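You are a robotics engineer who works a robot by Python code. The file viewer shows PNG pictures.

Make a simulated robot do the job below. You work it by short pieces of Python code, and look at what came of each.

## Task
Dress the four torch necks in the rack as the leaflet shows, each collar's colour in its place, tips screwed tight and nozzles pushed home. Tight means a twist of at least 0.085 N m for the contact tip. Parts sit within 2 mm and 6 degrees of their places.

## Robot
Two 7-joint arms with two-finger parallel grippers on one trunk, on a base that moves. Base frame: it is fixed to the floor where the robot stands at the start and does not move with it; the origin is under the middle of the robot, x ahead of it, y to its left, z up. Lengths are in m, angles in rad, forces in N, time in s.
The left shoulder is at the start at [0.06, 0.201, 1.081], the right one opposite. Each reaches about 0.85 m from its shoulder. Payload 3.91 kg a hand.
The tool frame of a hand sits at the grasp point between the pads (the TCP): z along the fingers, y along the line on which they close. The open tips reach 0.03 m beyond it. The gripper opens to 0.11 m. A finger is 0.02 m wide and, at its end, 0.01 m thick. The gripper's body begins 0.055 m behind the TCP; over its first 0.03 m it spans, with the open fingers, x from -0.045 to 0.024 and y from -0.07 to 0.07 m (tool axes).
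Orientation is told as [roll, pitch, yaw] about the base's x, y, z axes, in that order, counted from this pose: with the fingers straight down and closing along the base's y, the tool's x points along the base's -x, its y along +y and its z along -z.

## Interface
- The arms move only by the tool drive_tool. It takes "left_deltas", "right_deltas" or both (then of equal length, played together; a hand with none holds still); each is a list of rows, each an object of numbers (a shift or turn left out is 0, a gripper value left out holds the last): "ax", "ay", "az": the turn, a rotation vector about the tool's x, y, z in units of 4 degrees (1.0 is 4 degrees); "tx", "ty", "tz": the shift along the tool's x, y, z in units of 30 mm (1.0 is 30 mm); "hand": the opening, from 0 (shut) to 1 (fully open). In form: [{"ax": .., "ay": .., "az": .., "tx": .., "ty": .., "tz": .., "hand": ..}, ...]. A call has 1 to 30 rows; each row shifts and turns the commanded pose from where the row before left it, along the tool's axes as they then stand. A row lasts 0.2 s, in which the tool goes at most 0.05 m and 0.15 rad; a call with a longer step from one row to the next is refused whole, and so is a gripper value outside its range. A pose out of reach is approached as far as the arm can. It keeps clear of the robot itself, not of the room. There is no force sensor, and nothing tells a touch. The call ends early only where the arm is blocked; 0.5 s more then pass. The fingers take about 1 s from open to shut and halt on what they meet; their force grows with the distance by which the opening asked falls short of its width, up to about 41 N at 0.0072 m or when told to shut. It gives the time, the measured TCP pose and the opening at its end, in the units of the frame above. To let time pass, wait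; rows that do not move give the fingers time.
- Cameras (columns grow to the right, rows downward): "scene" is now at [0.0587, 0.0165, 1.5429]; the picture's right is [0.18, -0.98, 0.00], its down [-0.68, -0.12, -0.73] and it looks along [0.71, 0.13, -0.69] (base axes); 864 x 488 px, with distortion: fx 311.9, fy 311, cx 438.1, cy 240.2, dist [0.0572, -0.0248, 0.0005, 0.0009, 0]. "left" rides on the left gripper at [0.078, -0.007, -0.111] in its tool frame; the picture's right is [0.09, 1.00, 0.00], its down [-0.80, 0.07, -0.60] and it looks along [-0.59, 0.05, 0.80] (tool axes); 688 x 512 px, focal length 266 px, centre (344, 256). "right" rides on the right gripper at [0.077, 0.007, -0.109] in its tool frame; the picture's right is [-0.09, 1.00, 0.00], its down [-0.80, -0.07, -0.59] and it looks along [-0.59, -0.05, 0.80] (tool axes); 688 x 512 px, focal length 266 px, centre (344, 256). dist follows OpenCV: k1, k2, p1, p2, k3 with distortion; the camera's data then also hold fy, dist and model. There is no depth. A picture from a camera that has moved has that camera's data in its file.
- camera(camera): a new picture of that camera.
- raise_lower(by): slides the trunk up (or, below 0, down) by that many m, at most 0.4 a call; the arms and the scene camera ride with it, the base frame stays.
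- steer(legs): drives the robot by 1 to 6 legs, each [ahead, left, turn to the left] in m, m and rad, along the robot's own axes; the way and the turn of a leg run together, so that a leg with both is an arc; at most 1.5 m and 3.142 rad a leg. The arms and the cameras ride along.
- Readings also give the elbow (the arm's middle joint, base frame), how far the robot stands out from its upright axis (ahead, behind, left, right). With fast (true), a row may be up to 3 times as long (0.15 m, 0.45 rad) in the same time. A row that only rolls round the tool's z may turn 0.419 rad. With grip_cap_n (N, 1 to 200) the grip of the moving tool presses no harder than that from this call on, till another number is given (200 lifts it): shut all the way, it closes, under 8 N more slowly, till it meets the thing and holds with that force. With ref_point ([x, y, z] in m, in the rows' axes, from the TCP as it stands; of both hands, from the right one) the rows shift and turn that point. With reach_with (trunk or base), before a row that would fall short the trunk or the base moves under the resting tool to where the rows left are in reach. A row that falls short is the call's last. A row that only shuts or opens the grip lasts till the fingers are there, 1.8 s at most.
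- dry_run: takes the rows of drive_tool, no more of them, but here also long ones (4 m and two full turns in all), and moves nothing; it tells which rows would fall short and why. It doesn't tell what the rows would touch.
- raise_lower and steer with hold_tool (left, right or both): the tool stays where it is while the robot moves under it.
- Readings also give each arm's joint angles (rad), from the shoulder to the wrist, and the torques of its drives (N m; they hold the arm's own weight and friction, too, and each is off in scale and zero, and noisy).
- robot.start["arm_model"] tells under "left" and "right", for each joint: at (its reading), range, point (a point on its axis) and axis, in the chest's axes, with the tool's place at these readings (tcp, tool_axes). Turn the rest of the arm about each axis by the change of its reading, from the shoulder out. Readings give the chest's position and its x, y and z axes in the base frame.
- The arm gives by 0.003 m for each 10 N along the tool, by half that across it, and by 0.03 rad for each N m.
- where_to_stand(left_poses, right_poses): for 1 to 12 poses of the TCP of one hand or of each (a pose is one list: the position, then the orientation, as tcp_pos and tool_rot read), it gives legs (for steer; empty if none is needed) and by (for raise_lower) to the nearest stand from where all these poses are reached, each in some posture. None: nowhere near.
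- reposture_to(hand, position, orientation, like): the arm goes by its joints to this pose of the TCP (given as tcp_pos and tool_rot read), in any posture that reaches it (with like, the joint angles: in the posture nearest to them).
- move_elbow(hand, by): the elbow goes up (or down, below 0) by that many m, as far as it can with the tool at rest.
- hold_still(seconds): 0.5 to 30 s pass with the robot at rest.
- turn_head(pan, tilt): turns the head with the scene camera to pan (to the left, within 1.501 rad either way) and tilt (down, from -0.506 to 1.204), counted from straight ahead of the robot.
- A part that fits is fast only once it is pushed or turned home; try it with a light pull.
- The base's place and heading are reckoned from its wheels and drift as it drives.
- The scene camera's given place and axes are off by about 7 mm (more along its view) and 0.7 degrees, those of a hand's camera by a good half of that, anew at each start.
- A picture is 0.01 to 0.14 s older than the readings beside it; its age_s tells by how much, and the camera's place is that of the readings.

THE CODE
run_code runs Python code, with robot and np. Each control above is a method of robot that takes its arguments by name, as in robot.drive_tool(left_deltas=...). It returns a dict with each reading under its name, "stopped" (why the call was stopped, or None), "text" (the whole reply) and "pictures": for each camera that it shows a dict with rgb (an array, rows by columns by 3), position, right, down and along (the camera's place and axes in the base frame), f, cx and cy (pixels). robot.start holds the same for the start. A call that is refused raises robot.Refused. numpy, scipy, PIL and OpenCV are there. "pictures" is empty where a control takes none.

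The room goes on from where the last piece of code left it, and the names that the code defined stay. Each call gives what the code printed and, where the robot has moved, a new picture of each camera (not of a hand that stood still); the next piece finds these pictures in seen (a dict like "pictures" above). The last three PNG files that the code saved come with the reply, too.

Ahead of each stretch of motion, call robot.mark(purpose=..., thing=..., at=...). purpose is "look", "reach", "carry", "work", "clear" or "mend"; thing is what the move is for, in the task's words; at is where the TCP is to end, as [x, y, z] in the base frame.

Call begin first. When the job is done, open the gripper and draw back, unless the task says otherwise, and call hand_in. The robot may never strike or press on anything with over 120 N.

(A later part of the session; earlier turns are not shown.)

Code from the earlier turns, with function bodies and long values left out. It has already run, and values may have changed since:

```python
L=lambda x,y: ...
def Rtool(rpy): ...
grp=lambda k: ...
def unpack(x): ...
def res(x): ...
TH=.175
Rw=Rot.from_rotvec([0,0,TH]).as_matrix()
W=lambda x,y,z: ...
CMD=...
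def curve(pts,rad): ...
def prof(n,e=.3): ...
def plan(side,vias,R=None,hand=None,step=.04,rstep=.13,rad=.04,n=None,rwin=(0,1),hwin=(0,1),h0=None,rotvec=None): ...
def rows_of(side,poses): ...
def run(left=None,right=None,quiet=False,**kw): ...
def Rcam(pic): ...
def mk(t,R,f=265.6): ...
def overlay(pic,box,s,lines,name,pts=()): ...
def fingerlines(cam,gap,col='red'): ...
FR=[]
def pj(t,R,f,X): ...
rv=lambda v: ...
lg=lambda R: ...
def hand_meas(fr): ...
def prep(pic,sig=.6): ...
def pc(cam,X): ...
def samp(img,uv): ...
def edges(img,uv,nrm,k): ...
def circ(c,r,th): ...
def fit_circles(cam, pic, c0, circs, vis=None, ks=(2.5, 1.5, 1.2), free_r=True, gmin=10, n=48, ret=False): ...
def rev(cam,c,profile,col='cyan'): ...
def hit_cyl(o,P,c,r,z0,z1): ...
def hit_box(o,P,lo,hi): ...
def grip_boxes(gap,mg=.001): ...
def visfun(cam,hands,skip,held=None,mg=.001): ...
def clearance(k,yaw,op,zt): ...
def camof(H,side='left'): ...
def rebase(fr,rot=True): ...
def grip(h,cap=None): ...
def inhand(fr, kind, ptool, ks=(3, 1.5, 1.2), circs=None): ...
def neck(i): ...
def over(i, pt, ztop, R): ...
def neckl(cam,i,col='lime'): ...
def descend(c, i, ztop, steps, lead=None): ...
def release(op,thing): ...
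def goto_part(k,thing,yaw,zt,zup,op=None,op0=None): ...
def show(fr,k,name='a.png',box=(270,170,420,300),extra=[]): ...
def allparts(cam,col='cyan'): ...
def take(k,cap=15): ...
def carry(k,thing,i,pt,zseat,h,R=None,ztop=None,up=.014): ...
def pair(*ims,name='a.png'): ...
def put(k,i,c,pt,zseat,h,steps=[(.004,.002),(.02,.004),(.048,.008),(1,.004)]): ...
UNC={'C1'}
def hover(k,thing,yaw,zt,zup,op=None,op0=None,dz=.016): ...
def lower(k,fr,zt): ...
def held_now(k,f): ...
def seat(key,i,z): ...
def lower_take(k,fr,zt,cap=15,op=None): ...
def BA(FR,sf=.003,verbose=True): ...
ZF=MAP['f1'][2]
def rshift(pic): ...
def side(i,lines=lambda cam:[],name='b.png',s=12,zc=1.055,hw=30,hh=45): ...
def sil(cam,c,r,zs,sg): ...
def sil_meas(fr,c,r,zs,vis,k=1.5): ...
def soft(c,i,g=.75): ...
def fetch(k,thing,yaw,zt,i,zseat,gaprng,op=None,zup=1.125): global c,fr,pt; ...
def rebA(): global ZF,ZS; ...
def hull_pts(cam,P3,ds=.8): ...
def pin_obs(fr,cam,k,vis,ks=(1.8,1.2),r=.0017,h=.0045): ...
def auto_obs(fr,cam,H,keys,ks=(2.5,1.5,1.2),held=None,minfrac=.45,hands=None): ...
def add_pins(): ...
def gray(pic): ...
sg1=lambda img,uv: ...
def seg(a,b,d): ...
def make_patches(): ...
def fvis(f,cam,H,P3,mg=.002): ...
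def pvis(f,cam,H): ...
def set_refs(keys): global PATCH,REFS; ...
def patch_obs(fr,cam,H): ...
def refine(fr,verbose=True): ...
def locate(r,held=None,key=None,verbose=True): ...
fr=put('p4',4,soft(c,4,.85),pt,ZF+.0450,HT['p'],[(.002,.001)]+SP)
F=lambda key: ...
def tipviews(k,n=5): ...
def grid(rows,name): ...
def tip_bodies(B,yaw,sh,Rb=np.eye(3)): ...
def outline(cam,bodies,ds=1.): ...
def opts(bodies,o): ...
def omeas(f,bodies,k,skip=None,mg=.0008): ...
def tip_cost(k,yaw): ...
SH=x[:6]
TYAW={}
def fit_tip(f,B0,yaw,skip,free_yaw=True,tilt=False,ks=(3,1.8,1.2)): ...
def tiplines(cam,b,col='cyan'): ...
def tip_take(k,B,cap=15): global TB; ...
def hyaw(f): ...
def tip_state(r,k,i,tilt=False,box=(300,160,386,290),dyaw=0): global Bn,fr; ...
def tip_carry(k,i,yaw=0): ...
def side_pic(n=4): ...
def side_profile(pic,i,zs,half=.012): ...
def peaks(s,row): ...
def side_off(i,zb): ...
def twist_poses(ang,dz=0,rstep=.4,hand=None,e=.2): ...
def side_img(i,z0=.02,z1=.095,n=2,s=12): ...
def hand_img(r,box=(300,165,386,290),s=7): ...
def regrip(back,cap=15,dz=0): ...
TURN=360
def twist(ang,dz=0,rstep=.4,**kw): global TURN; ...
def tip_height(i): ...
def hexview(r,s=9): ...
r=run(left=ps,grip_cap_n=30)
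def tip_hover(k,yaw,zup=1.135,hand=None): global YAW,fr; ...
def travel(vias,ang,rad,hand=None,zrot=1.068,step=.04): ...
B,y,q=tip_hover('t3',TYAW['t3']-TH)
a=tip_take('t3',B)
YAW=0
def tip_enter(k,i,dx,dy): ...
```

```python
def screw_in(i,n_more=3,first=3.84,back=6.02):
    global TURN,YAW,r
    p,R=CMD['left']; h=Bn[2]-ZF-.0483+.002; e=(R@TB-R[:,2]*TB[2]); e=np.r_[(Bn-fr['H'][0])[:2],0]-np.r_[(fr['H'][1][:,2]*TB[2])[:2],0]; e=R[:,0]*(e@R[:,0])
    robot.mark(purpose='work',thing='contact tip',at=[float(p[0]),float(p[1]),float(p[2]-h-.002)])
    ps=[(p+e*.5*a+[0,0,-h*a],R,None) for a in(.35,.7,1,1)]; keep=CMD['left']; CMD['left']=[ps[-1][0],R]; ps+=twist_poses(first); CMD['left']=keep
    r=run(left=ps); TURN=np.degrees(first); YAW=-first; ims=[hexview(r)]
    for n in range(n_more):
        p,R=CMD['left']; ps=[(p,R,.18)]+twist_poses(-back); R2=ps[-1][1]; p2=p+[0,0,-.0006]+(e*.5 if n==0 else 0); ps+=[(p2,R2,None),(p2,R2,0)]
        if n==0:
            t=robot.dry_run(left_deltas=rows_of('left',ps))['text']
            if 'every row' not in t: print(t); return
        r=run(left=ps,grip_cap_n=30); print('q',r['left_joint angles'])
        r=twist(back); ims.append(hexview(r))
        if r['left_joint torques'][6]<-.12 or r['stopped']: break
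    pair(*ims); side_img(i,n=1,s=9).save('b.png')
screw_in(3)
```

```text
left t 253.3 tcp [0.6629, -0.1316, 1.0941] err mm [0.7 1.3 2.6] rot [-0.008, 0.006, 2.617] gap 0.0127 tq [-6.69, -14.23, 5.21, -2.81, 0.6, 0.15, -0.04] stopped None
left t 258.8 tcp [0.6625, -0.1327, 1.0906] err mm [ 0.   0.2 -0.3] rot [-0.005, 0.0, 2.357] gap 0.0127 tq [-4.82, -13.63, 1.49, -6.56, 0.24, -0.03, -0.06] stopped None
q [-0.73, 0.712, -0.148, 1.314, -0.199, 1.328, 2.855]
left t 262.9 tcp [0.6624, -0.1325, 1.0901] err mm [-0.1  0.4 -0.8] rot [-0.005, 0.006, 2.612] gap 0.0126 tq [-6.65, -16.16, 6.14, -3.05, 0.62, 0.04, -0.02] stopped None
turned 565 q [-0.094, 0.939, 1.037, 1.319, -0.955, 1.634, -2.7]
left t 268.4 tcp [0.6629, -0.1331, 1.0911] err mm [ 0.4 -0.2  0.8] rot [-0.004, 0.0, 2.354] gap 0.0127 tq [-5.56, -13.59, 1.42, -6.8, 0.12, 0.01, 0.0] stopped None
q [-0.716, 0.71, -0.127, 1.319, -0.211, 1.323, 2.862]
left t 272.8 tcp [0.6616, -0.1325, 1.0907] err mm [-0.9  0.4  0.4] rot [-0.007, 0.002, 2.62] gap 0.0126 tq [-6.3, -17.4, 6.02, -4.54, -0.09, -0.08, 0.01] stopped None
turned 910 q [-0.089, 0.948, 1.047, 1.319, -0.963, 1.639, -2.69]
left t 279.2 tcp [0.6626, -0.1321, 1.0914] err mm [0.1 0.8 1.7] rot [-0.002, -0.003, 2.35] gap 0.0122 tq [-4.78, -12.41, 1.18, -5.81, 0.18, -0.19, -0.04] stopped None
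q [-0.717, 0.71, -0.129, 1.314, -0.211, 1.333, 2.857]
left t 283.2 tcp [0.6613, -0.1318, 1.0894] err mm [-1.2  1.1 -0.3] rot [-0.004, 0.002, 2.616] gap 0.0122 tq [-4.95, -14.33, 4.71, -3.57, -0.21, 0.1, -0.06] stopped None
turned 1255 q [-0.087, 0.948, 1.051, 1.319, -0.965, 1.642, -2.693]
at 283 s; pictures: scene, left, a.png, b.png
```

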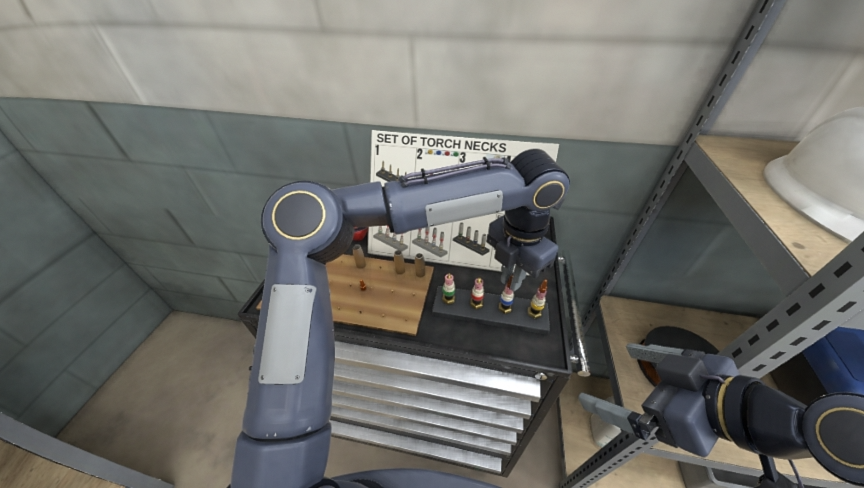

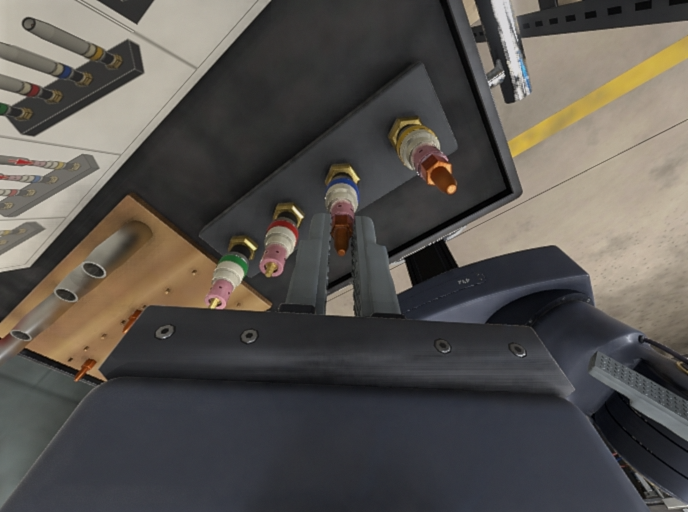

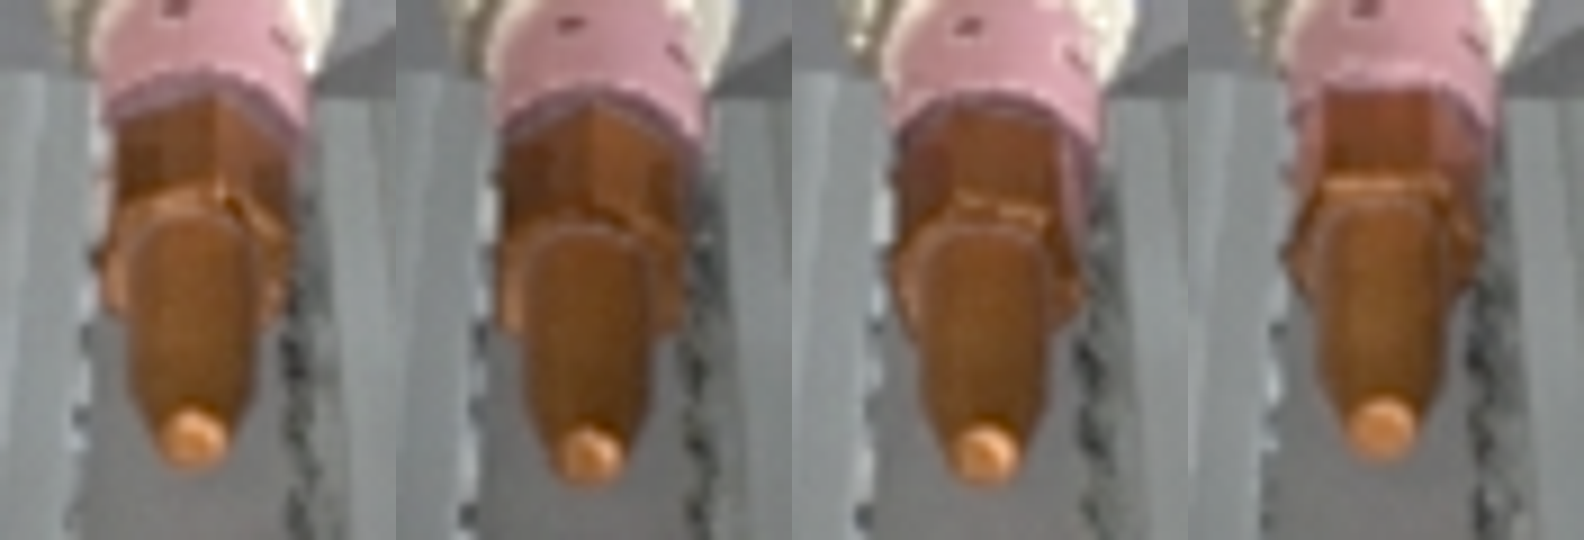

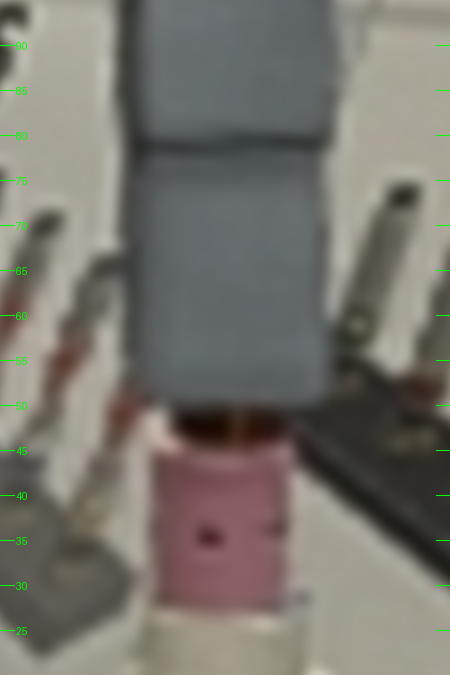

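```python
def tighten(i,first=3.75,back=6.02):
    global r,YAW
    r=regrip(back,cap=30,dz=-.0005); YAW+=back; ims=[hexview(r)]; tq=[]
    r=twist(first); YAW-=first; ims.append(hexview(r)); tq.append(r['left_joint torques'][6])
    for n in range(2):
        if len(tq)>1 and np.mean(tq[-2:])<=-.135: break
        r=twist(.436,rstep=.2); YAW-=.436; ims.append(hexview(r)); tq.append(r['left_joint torques'][6])
    print(tq,'yaw',YAW); pair(*ims)
tighten(3)
```

```text
left t 289.0 tcp [0.6622, -0.1322, 1.0897] err mm [-0.3  0.7  0.5] rot [-0.005, -0.001, 2.356] gap 0.013 tq [-4.84, -14.09, 1.46, -6.62, 0.1, 0.0, -0.04] stopped None
left t 291.8 tcp [0.6622, -0.1318, 1.0895] err mm [-0.3  1.1  0.3] rot [0.003, 0.005, -1.395] gap 0.0124 tq [-4.95, -13.71, 3.98, -4.69, -0.05, 0.0, -0.11] stopped None
turned 1470 q [-0.264, 0.794, 0.653, 1.318, -0.691, 1.478, -0.572]
left t 292.8 tcp [0.6623, -0.1321, 1.0895] err mm [-0.2  0.8  0.3] rot [-0.001, 0.003, -1.831] gap 0.0125 tq [-5.02, -14.88, 4.49, -5.1, -0.11, 0.04, -0.16] stopped None
turned 1495 q [-0.229, 0.819, 0.723, 1.314, -0.738, 1.506, -0.981]
[-0.11, -0.16] yaw -2.0060000000000002
at 293 s; pictures: scene, left, a.png
```

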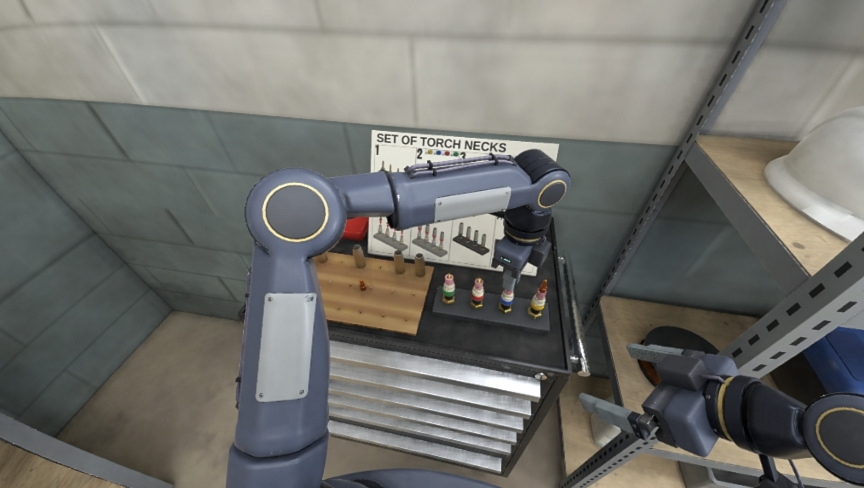

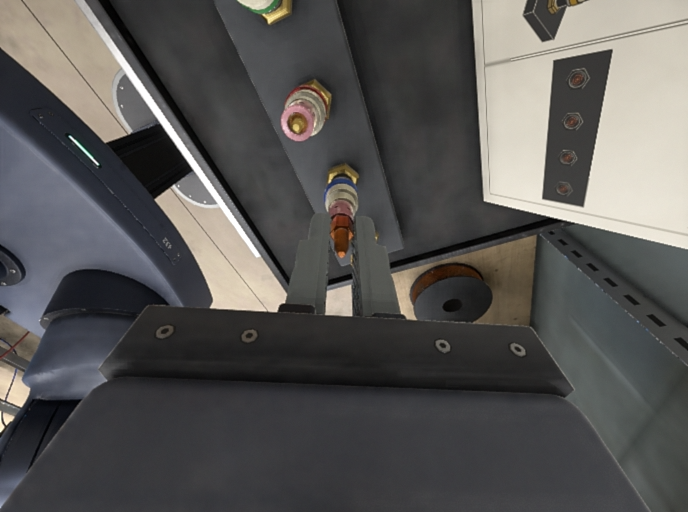

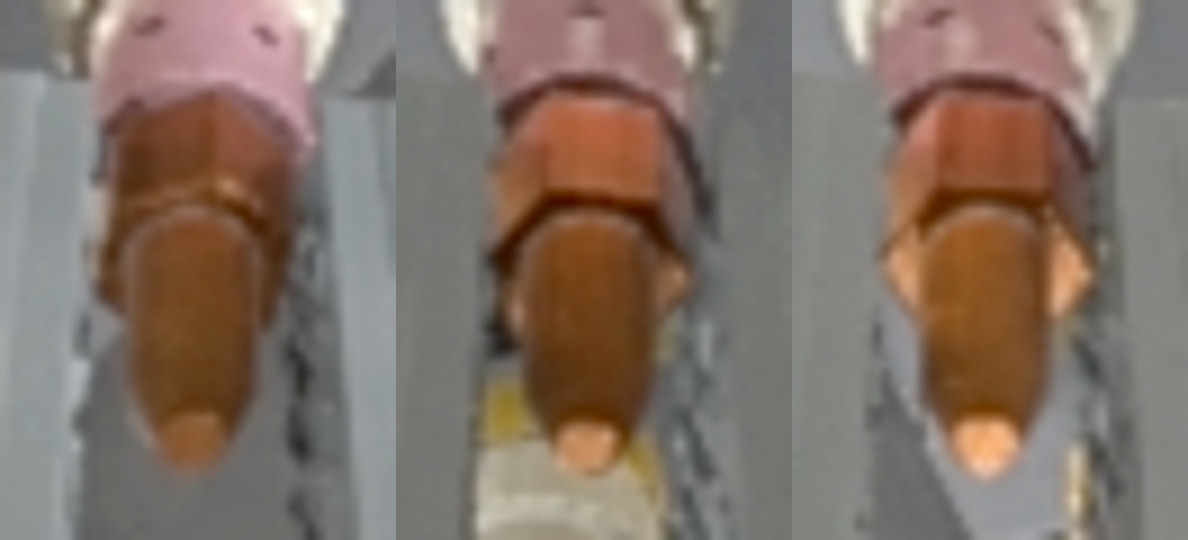

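```python
release(.19,'contact tip'); seat('T3',3,ZF+.045+SH[5]); UNC.discard('T3'); print(lg(CMD['left'][1]@Rtool([0,0,TH+YAW]).T))
B,y,q=tip_hover('t2',TYAW['t2']-TH)
side_img(3,n=2,s=9).save('b.png'); print('top',tip_height(3))
```

```text
[0. 0. 0.]
left t 297.6 tcp [0.6081, 0.1818, 1.0344] err mm [1.4 1.1 1.7] rot [-0.001, -0.001, -0.354] gap 0.0204 tq [-4.58, -12.26, 2.97, -5.44, -0.06, 0.11, -0.08] stopped None
l298 n 1 29 chi 1.16 sd [0.11 0.17 0.07] hand-cmd mm(W) [0.08 0.76 0.9 ] mrad [-0.4 -0.7 -6.2] out {'n1': [0.2, 0.7]}
tip off map mm [-0.1431  0.006 ] flats -0.009418831351496348 (80, 0.14) in tool [-0.0001 -0.0008  0.0661]
noise 1.8
noise 1.3
top 77.1
at 298 s; pictures: scene, left, a.png, b.png
```

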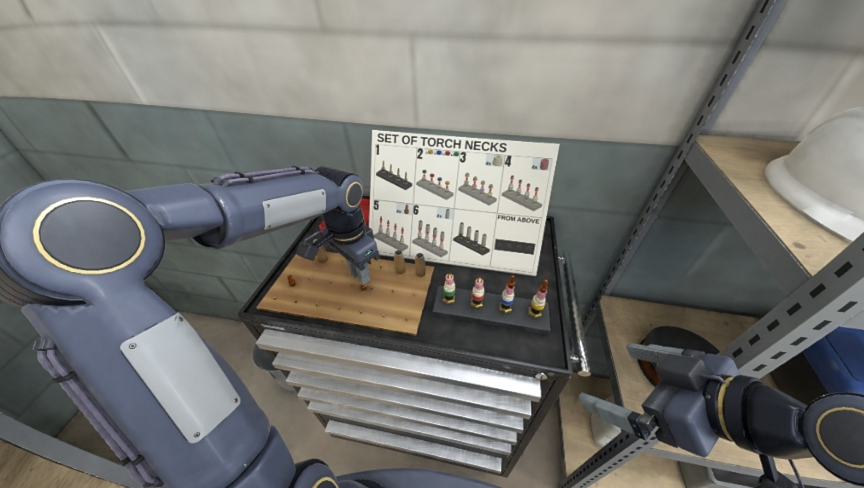

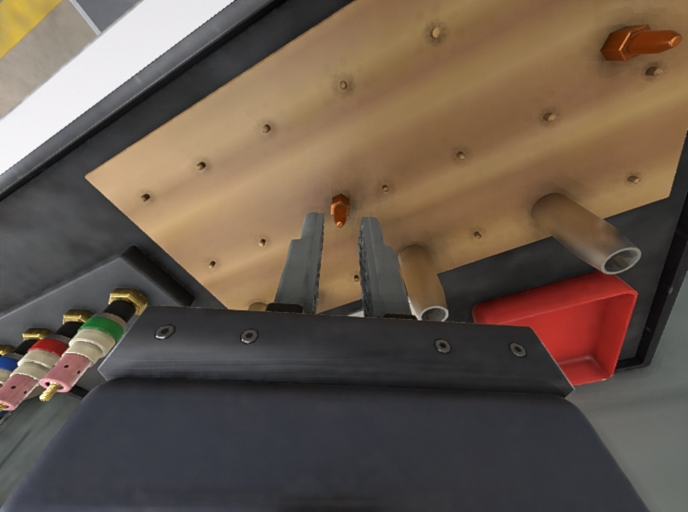

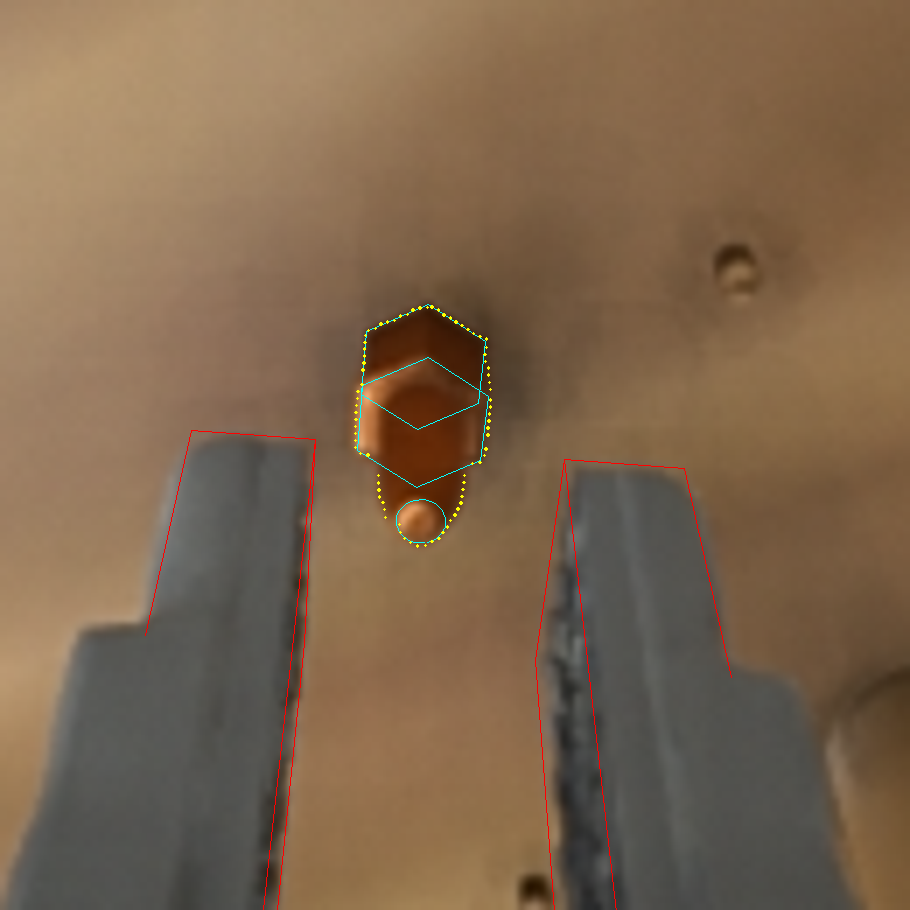

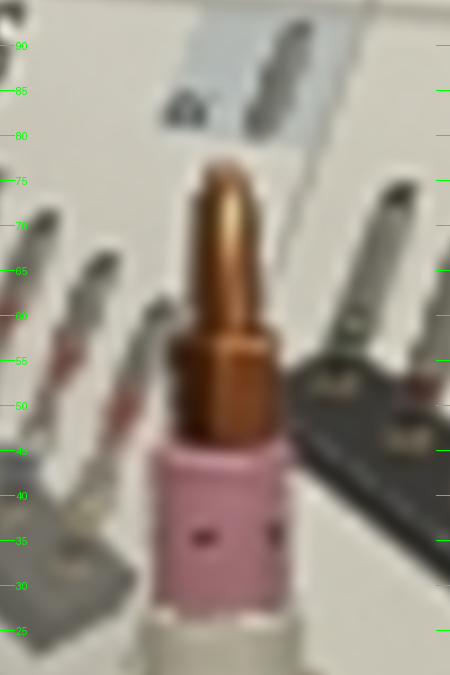

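```python
a=tip_take('t2',B); a.save('b.png')
assert .0115<FR[-1]['S']['left_finger_gap']<.0145
tip_carry('t2',2); YAW=0; side_off(2,Bn[2]-ZF)
```

```text
left t 300.2 tcp [0.6072, 0.1803, 1.0032] err mm [0.6 0.4 0.4] rot [0.003, -0.005, -0.348] gap 0.0125 tq [-3.83, -12.42, 2.89, -5.2, -0.07, -0.13, -0.05] stopped None
l300 n 0 17 chi 0.96 sd [0.1  0.18 0.25] hand-cmd mm(W) [-0.06  0.12  1.21] mrad [ 0.2 -6.2  3. ] out {}
foot in tool [0.0004 0.     0.0365] moved [-0.2192 -0.4128  0.    ] flats -0.1317115220486259 (61, 0.1) tilt fit -0.0046768411356973025
left t 303.7 tcp [0.6513, -0.0735, 1.104] err mm [-0.1 -0.2  1.6] rot [0.005, 0.0, 0.167] gap 0.0125 tq [-4.65, -13.89, 2.99, -5.31, 0.08, -0.07, -0.1] stopped None
l304 n 2 56 chi 0.98 sd [0.12 0.12 0.06] hand-cmd mm(W) [-0.03  0.52  1.34] mrad [ 4.2  0.6 -6.8] out {'P1': [-0.2, 0.7]}
foot off axis mm (W) [-0.16  0.62] above flange 58.34 slip in tool [ 0.11 -0.06 -0.  ] flats -0.057 (59, 0.15)
noise 2.6
pink [(-7.6, 37), (6.0, 16), (8.4, 57), (10.4, 9)]
stud [(-8.3, 33), (-4.0, 37), (-1.7, 98), (1.6, 70)]
hex [(-9.1, 83), (-4.6, 80), (2.1, 8), (6.5, 94), (8.5, 27), (10.1, 33)]
hand camera says 0.52 [-0.7657  0.6432  0.    ]
at 304 s; pictures: scene, left, b.png, a.png
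```

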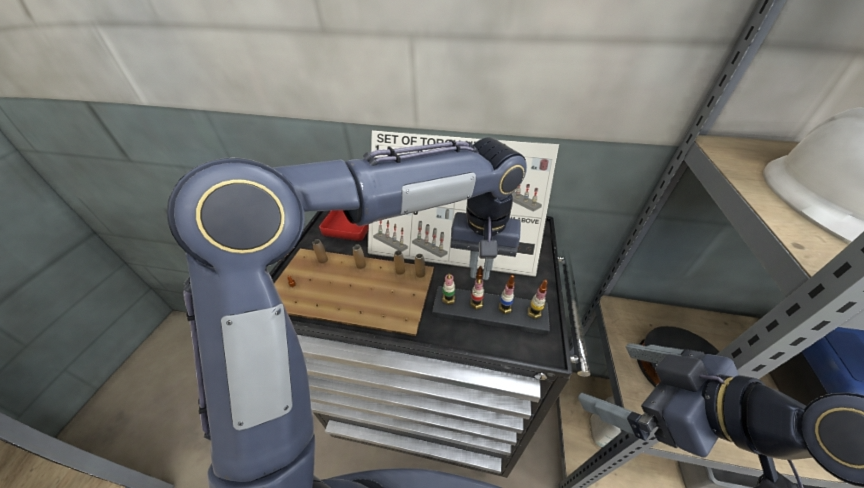

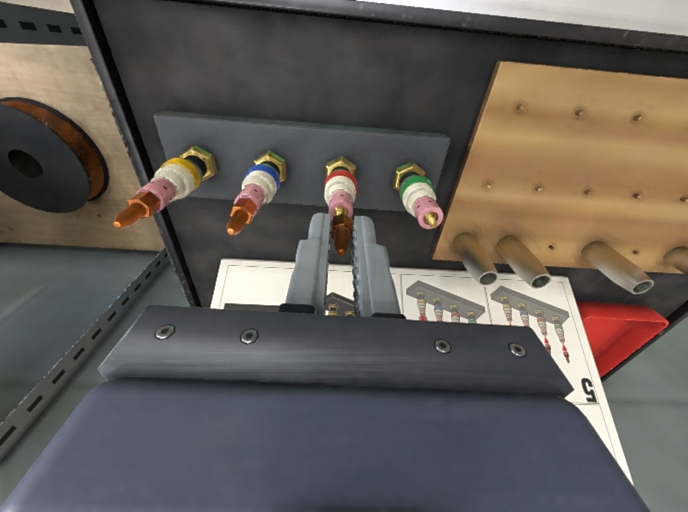

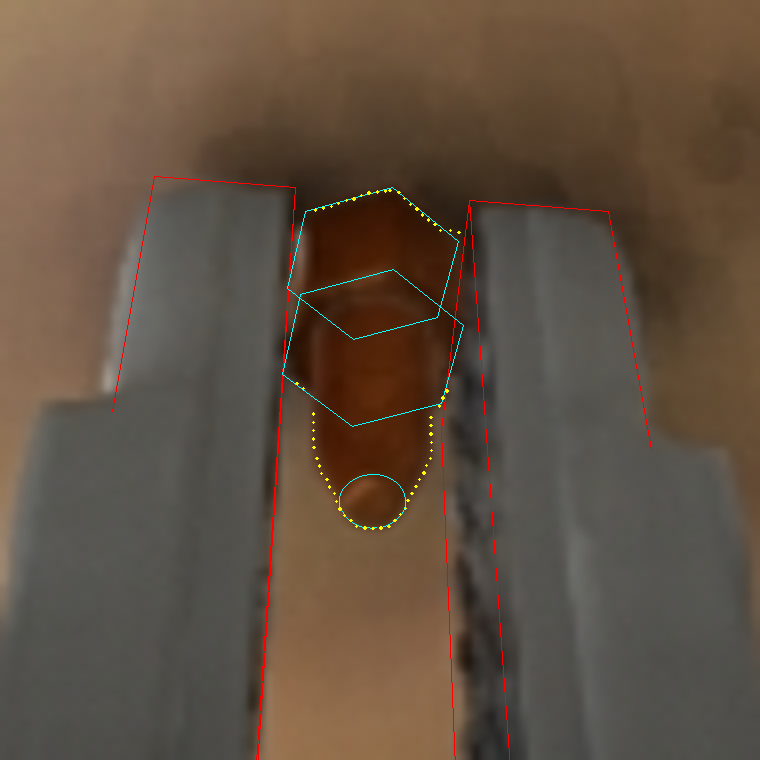

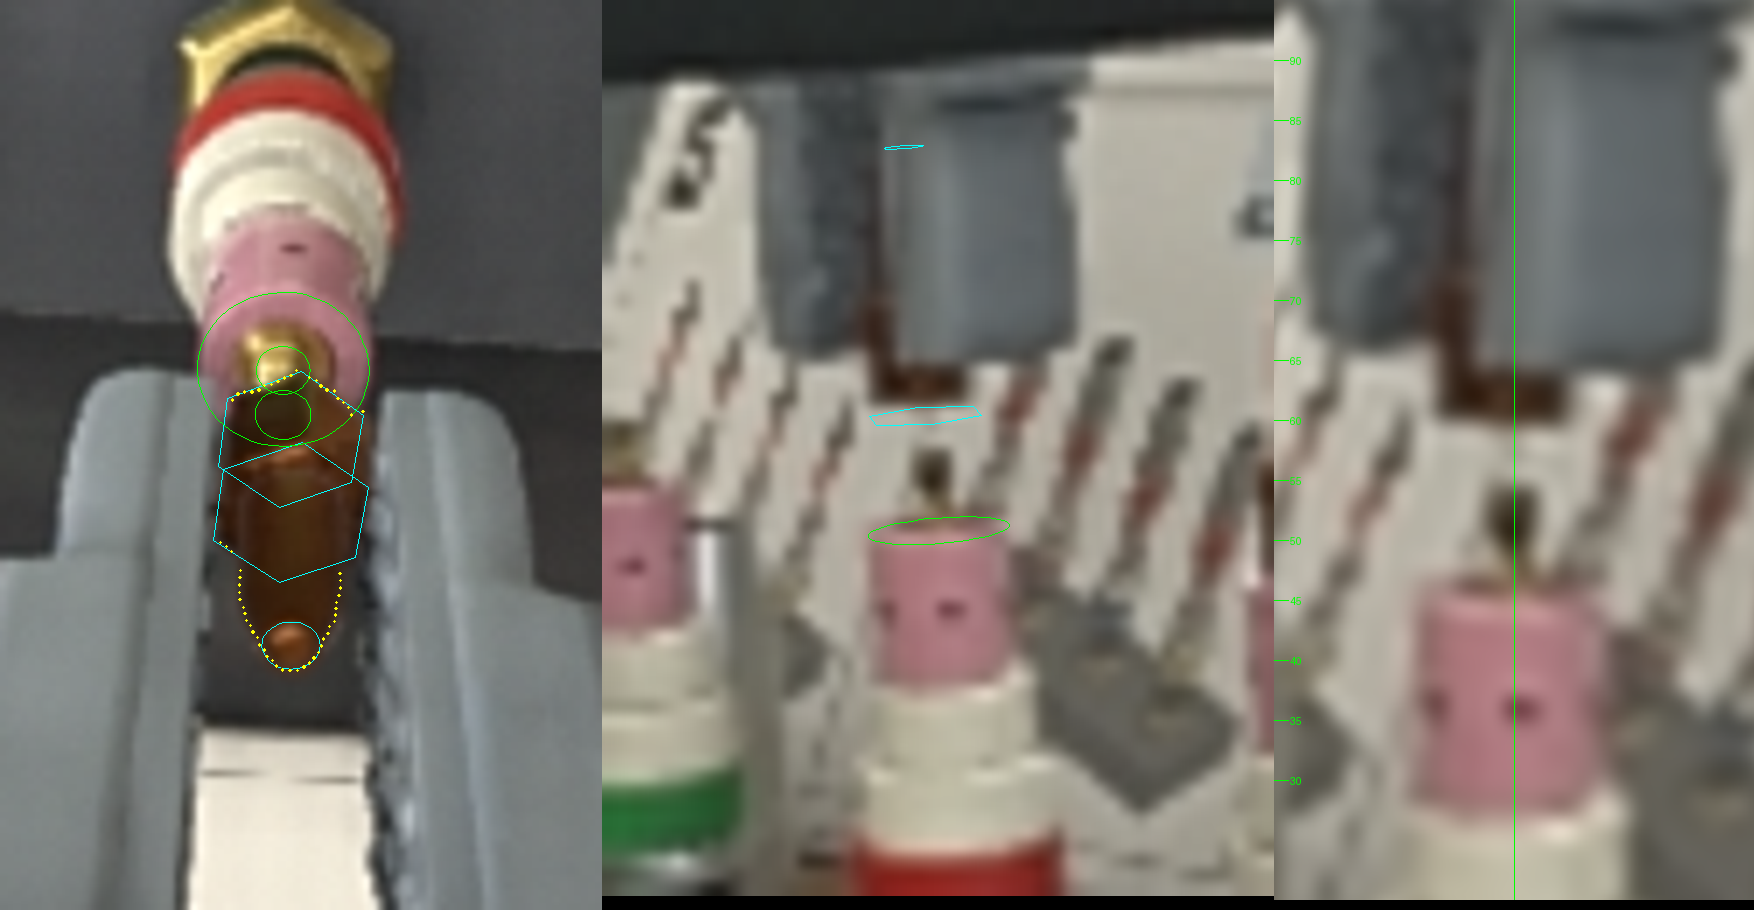

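```python
import inspect
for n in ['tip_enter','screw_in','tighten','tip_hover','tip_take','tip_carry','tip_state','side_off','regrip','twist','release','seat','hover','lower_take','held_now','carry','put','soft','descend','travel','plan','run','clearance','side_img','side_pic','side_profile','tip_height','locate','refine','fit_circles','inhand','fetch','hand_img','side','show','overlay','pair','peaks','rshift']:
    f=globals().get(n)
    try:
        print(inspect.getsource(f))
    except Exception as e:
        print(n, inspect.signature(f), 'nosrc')
```

```text
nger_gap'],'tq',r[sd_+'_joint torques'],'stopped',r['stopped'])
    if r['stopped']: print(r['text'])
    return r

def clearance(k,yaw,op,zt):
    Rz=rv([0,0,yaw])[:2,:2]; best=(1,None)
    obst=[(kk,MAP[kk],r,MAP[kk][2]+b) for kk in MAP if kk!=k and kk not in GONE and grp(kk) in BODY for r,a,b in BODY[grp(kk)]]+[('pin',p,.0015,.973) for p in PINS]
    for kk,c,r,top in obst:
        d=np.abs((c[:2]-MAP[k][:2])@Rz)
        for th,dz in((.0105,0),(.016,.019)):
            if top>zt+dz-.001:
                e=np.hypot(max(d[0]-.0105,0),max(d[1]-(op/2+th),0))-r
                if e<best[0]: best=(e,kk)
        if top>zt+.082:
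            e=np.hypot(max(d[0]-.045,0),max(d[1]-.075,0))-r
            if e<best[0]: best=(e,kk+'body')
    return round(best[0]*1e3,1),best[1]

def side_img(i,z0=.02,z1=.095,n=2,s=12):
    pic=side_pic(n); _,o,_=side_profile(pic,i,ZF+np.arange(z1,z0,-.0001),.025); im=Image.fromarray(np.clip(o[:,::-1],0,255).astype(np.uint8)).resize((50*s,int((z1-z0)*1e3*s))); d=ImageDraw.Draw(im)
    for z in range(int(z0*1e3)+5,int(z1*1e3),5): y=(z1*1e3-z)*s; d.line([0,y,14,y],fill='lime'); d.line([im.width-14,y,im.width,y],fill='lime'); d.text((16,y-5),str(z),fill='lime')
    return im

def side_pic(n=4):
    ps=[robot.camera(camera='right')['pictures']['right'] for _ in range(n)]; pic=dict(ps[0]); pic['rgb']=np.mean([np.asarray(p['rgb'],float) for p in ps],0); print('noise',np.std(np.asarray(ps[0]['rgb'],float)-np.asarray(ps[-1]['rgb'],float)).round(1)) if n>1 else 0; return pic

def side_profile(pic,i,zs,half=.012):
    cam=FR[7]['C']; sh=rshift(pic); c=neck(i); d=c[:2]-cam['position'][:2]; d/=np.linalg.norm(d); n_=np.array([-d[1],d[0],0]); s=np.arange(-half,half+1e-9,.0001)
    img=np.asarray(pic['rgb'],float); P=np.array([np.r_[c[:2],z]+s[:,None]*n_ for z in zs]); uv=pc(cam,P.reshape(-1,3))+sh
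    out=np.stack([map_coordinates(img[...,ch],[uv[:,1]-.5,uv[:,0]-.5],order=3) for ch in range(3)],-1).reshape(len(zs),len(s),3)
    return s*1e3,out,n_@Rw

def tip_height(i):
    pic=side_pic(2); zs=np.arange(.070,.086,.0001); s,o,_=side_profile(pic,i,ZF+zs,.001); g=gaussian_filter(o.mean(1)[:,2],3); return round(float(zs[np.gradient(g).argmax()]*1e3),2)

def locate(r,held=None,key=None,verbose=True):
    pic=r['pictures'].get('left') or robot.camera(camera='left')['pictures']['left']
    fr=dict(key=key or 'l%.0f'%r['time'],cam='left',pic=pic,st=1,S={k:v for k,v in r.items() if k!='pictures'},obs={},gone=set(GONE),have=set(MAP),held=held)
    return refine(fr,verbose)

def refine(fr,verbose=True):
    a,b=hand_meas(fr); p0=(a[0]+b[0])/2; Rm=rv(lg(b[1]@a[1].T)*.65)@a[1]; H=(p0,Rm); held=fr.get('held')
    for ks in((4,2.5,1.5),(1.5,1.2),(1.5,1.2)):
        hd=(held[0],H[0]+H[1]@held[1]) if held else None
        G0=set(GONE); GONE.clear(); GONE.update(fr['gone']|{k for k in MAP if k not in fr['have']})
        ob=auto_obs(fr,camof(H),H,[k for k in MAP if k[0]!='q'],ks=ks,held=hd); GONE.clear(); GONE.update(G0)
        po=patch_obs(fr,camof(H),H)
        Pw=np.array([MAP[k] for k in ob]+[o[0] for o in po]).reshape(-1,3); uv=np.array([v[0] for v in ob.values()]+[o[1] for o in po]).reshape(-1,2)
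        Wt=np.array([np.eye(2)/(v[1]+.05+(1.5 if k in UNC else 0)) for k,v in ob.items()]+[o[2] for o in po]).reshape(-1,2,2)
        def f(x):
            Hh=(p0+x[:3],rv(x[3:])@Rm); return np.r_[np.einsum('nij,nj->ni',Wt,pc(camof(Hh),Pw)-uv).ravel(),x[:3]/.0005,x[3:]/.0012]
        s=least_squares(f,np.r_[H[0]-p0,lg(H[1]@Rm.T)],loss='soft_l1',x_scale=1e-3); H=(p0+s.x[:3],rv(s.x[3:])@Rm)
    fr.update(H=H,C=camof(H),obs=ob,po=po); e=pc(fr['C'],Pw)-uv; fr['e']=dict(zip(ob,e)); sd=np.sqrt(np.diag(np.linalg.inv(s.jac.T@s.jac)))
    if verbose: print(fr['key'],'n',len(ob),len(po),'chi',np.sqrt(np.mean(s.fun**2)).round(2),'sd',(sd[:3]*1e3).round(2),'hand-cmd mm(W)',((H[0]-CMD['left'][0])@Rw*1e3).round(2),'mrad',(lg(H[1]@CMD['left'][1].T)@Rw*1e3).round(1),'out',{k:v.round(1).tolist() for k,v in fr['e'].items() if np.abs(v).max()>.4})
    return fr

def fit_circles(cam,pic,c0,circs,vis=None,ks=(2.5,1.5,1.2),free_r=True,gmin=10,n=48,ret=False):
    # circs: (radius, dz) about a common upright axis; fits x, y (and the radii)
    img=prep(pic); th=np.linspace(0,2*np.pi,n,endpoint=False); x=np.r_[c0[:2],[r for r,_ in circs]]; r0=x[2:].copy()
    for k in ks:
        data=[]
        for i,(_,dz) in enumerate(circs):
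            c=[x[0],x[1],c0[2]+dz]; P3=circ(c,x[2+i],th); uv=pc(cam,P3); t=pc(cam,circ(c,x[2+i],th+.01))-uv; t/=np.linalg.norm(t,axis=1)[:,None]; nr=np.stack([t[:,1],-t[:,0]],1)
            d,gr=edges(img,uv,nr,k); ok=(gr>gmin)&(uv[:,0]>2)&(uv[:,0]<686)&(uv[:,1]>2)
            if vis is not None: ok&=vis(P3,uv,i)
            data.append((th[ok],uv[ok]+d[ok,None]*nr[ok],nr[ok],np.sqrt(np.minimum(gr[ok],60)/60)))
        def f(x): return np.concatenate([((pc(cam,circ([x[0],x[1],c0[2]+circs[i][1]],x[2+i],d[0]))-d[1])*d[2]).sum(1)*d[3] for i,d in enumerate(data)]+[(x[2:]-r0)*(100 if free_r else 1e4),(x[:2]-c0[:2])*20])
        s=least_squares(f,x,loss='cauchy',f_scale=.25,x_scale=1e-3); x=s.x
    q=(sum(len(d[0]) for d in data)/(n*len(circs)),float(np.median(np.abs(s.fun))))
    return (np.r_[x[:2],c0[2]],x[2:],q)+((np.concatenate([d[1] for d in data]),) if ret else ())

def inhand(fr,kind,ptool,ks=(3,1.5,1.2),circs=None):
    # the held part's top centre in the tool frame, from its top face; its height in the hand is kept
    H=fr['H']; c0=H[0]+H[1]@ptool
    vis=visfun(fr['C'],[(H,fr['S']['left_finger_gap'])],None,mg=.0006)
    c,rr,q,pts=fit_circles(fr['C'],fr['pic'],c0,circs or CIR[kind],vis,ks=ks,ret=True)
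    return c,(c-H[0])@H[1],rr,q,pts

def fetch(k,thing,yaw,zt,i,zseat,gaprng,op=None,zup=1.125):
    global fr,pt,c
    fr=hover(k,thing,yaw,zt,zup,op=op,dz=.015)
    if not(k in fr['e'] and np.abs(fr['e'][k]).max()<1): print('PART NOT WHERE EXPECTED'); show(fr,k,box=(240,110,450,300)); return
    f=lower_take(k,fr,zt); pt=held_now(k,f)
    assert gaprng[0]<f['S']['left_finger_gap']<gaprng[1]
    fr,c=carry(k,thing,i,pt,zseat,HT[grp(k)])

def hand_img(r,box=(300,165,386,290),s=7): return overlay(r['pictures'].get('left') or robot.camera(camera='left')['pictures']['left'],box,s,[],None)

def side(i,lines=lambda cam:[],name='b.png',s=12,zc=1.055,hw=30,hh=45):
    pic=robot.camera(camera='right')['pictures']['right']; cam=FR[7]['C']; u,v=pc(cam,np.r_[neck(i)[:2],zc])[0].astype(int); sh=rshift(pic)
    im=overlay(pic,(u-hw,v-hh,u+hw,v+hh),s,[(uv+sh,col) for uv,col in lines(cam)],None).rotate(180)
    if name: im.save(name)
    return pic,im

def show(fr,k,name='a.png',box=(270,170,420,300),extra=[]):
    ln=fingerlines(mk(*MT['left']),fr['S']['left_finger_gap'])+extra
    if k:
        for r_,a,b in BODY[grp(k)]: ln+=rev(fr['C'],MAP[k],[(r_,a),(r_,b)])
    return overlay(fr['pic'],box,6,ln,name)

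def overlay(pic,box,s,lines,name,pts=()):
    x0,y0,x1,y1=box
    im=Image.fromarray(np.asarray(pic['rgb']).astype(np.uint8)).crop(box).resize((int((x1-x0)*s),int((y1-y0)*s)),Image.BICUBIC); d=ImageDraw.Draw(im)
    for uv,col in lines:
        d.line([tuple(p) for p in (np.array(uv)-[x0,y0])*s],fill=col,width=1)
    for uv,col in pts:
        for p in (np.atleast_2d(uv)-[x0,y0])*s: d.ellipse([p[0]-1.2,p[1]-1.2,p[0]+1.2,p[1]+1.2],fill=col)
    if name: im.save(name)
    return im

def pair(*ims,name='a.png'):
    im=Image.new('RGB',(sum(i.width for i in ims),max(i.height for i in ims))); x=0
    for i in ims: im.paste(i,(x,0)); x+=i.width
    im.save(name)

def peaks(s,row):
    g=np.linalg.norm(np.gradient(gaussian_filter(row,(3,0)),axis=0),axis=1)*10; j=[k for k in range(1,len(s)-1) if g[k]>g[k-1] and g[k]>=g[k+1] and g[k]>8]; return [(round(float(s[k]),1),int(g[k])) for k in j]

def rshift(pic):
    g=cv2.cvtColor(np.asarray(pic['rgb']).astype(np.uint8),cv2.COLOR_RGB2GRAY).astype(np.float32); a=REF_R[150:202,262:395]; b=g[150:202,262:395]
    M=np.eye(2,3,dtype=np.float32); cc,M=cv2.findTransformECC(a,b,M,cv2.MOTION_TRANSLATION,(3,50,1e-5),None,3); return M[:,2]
at 304 s; pictures: none, as the robot has not moved
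```

```python
tip_enter('t2',2,.55,-.6)
```

```text
left t 305.0 tcp [0.6516, -0.0735, 1.0955] err mm [-0.5  0.3  0.4] rot [0.005, 0.0, 0.167] gap 0.0125 tq [-4.97, -13.37, 3.12, -5.08, 0.1, 0.04, 0.03] stopped None
l305 n 2 56 chi 1.04 sd [0.12 0.12 0.06] hand-cmd mm(W) [-0.44  0.5   0.94] mrad [ 2.6  1.5 -7.1] out {'P1': [-0.4, 0.6]}
foot off axis mm (W) [-0.03 -0.  ] above flange 50.61 slip in tool [0.08 0.   0.  ] flats -0.168 (55, 0.15)
noise 2.4
pink [(-7.7, 30), (-5.7, 9), (-3.2, 11), (6.1, 15), (8.3, 52)]
stud [(-8.3, 32), (-3.9, 34), (-1.7, 87), (1.4, 64), (4.6, 23)]
hex [(-9.9, 52), (-7.2, 27), (-5.1, 67), (-0.7, 32), (1.3, 13), (5.8, 68), (10.2, 62)]
hand camera says 0.02 [-0.7657  0.6432  0.    ]
at 305 s; pictures: scene, left, a.png
```

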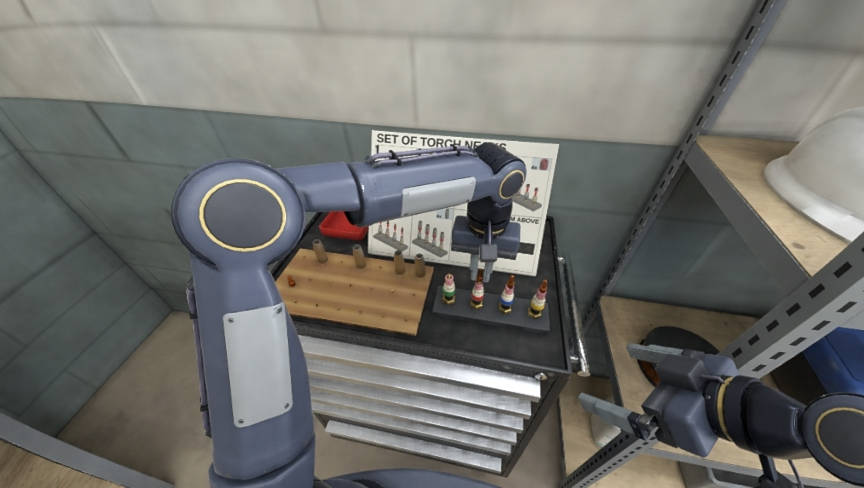

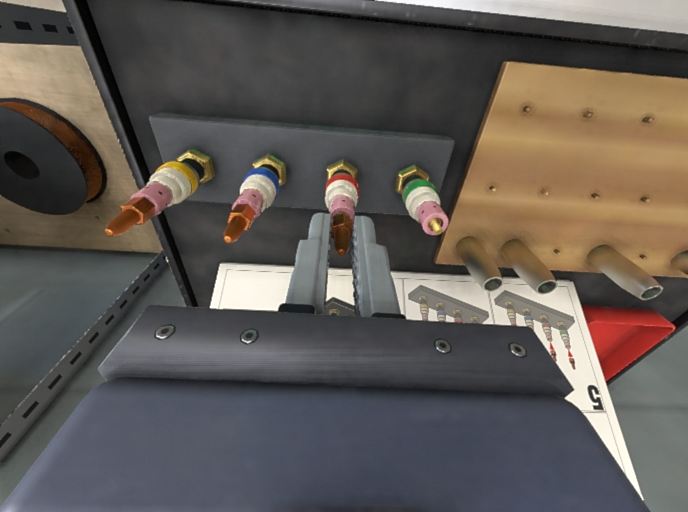

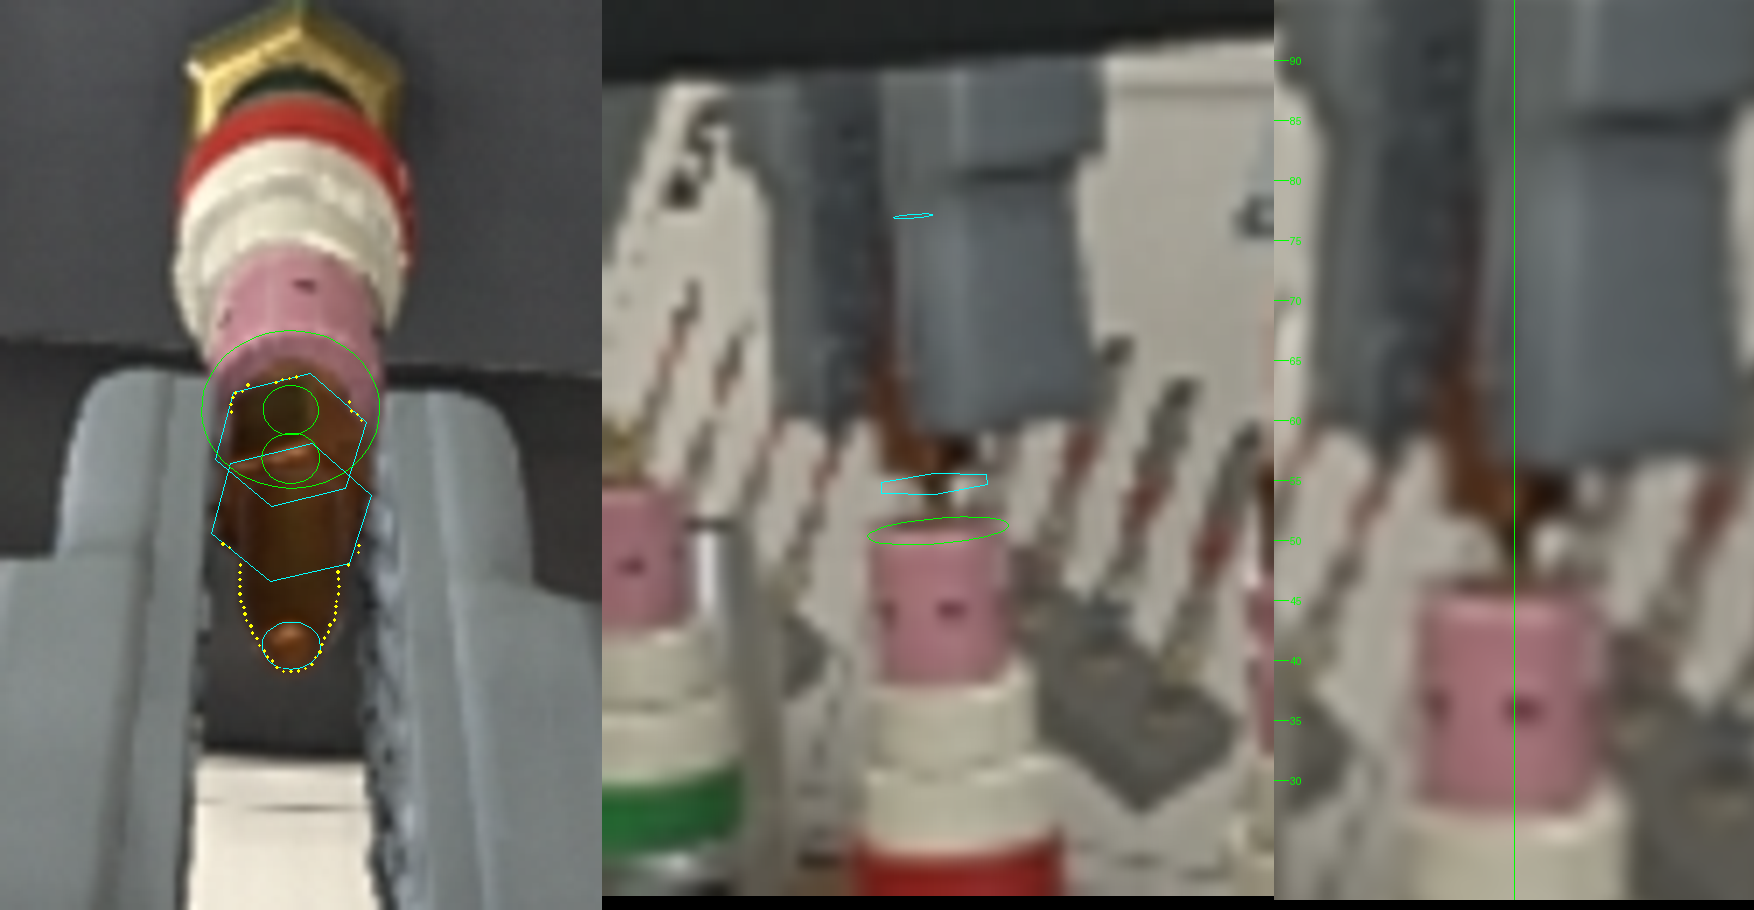

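```python
Bn[2]+=.0005
screw_in(2)
```

```text
left t 308.6 tcp [0.6503, -0.0732, 1.0914] err mm [-1.5  0.6  1.1] rot [-0.006, 0.0, 2.62] gap 0.0125 tq [-5.11, -12.73, 4.52, -3.65, -0.48, -0.45, -0.04] stopped None
left t 314.8 tcp [0.6514, -0.0738, 1.0908] err mm [-0.2  0.1  1.1] rot [-0.006, -0.003, 2.353] gap 0.0128 tq [-4.89, -12.93, 1.83, -6.33, 0.0, 0.05, -0.06] stopped None
q [-0.546, 0.593, -0.002, 1.442, -0.316, 1.304, 2.834]
left t 319.3 tcp [0.6525, -0.0751, 1.0889] err mm [ 0.9 -1.2 -0.8] rot [-0.003, -0.002, 2.617] gap 0.0128 tq [-6.69, -18.22, 6.5, -5.18, -0.11, 0.31, 0.0] stopped None
turned 565 q [0.105, 0.894, 1.155, 1.44, -0.984, 1.653, -2.733]
left t 325.4 tcp [0.6509, -0.0746, 1.0912] err mm [-0.7 -0.7  2.1] rot [-0.006, 0.0, 2.356] gap 0.0128 tq [-4.31, -11.35, 1.7, -5.53, 0.01, -0.12, -0.03] stopped None
q [-0.555, 0.593, -0.016, 1.438, -0.305, 1.306, 2.829]
left t 329.4 tcp [0.6519, -0.0752, 1.0899] err mm [ 0.3 -1.3  0.8] rot [-0.002, 0.002, 2.616] gap 0.012 tq [-5.01, -15.11, 5.53, -3.87, -0.17, 0.28, -0.01] stopped None
turned 910 q [0.108, 0.895, 1.162, 1.44, -0.988, 1.655, -2.735]
left t 334.9 tcp [0.6511, -0.0733, 1.089] err mm [-0.5  0.6  0.5] rot [-0.007, -0.001, 2.355] gap 0.0127 tq [-4.85, -12.95, 1.68, -6.46, 0.08, 0.07, -0.04] stopped None
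q [-0.548, 0.595, -0.007, 1.447, -0.314, 1.299, 2.838]
left t 339.4 tcp [0.6511, -0.0733, 1.0885] err mm [-0.5  0.6  0. ] rot [-0.001, -0.001, 2.616] gap 0.0129 tq [-7.24, -17.06, 7.26, -5.37, -0.05, -0.29, 0.01] stopped None
turned 1255 q [0.112, 0.894, 1.159, 1.447, -0.984, 1.648, -2.733]
at 339 s; pictures: scene, left, a.png, b.png
```

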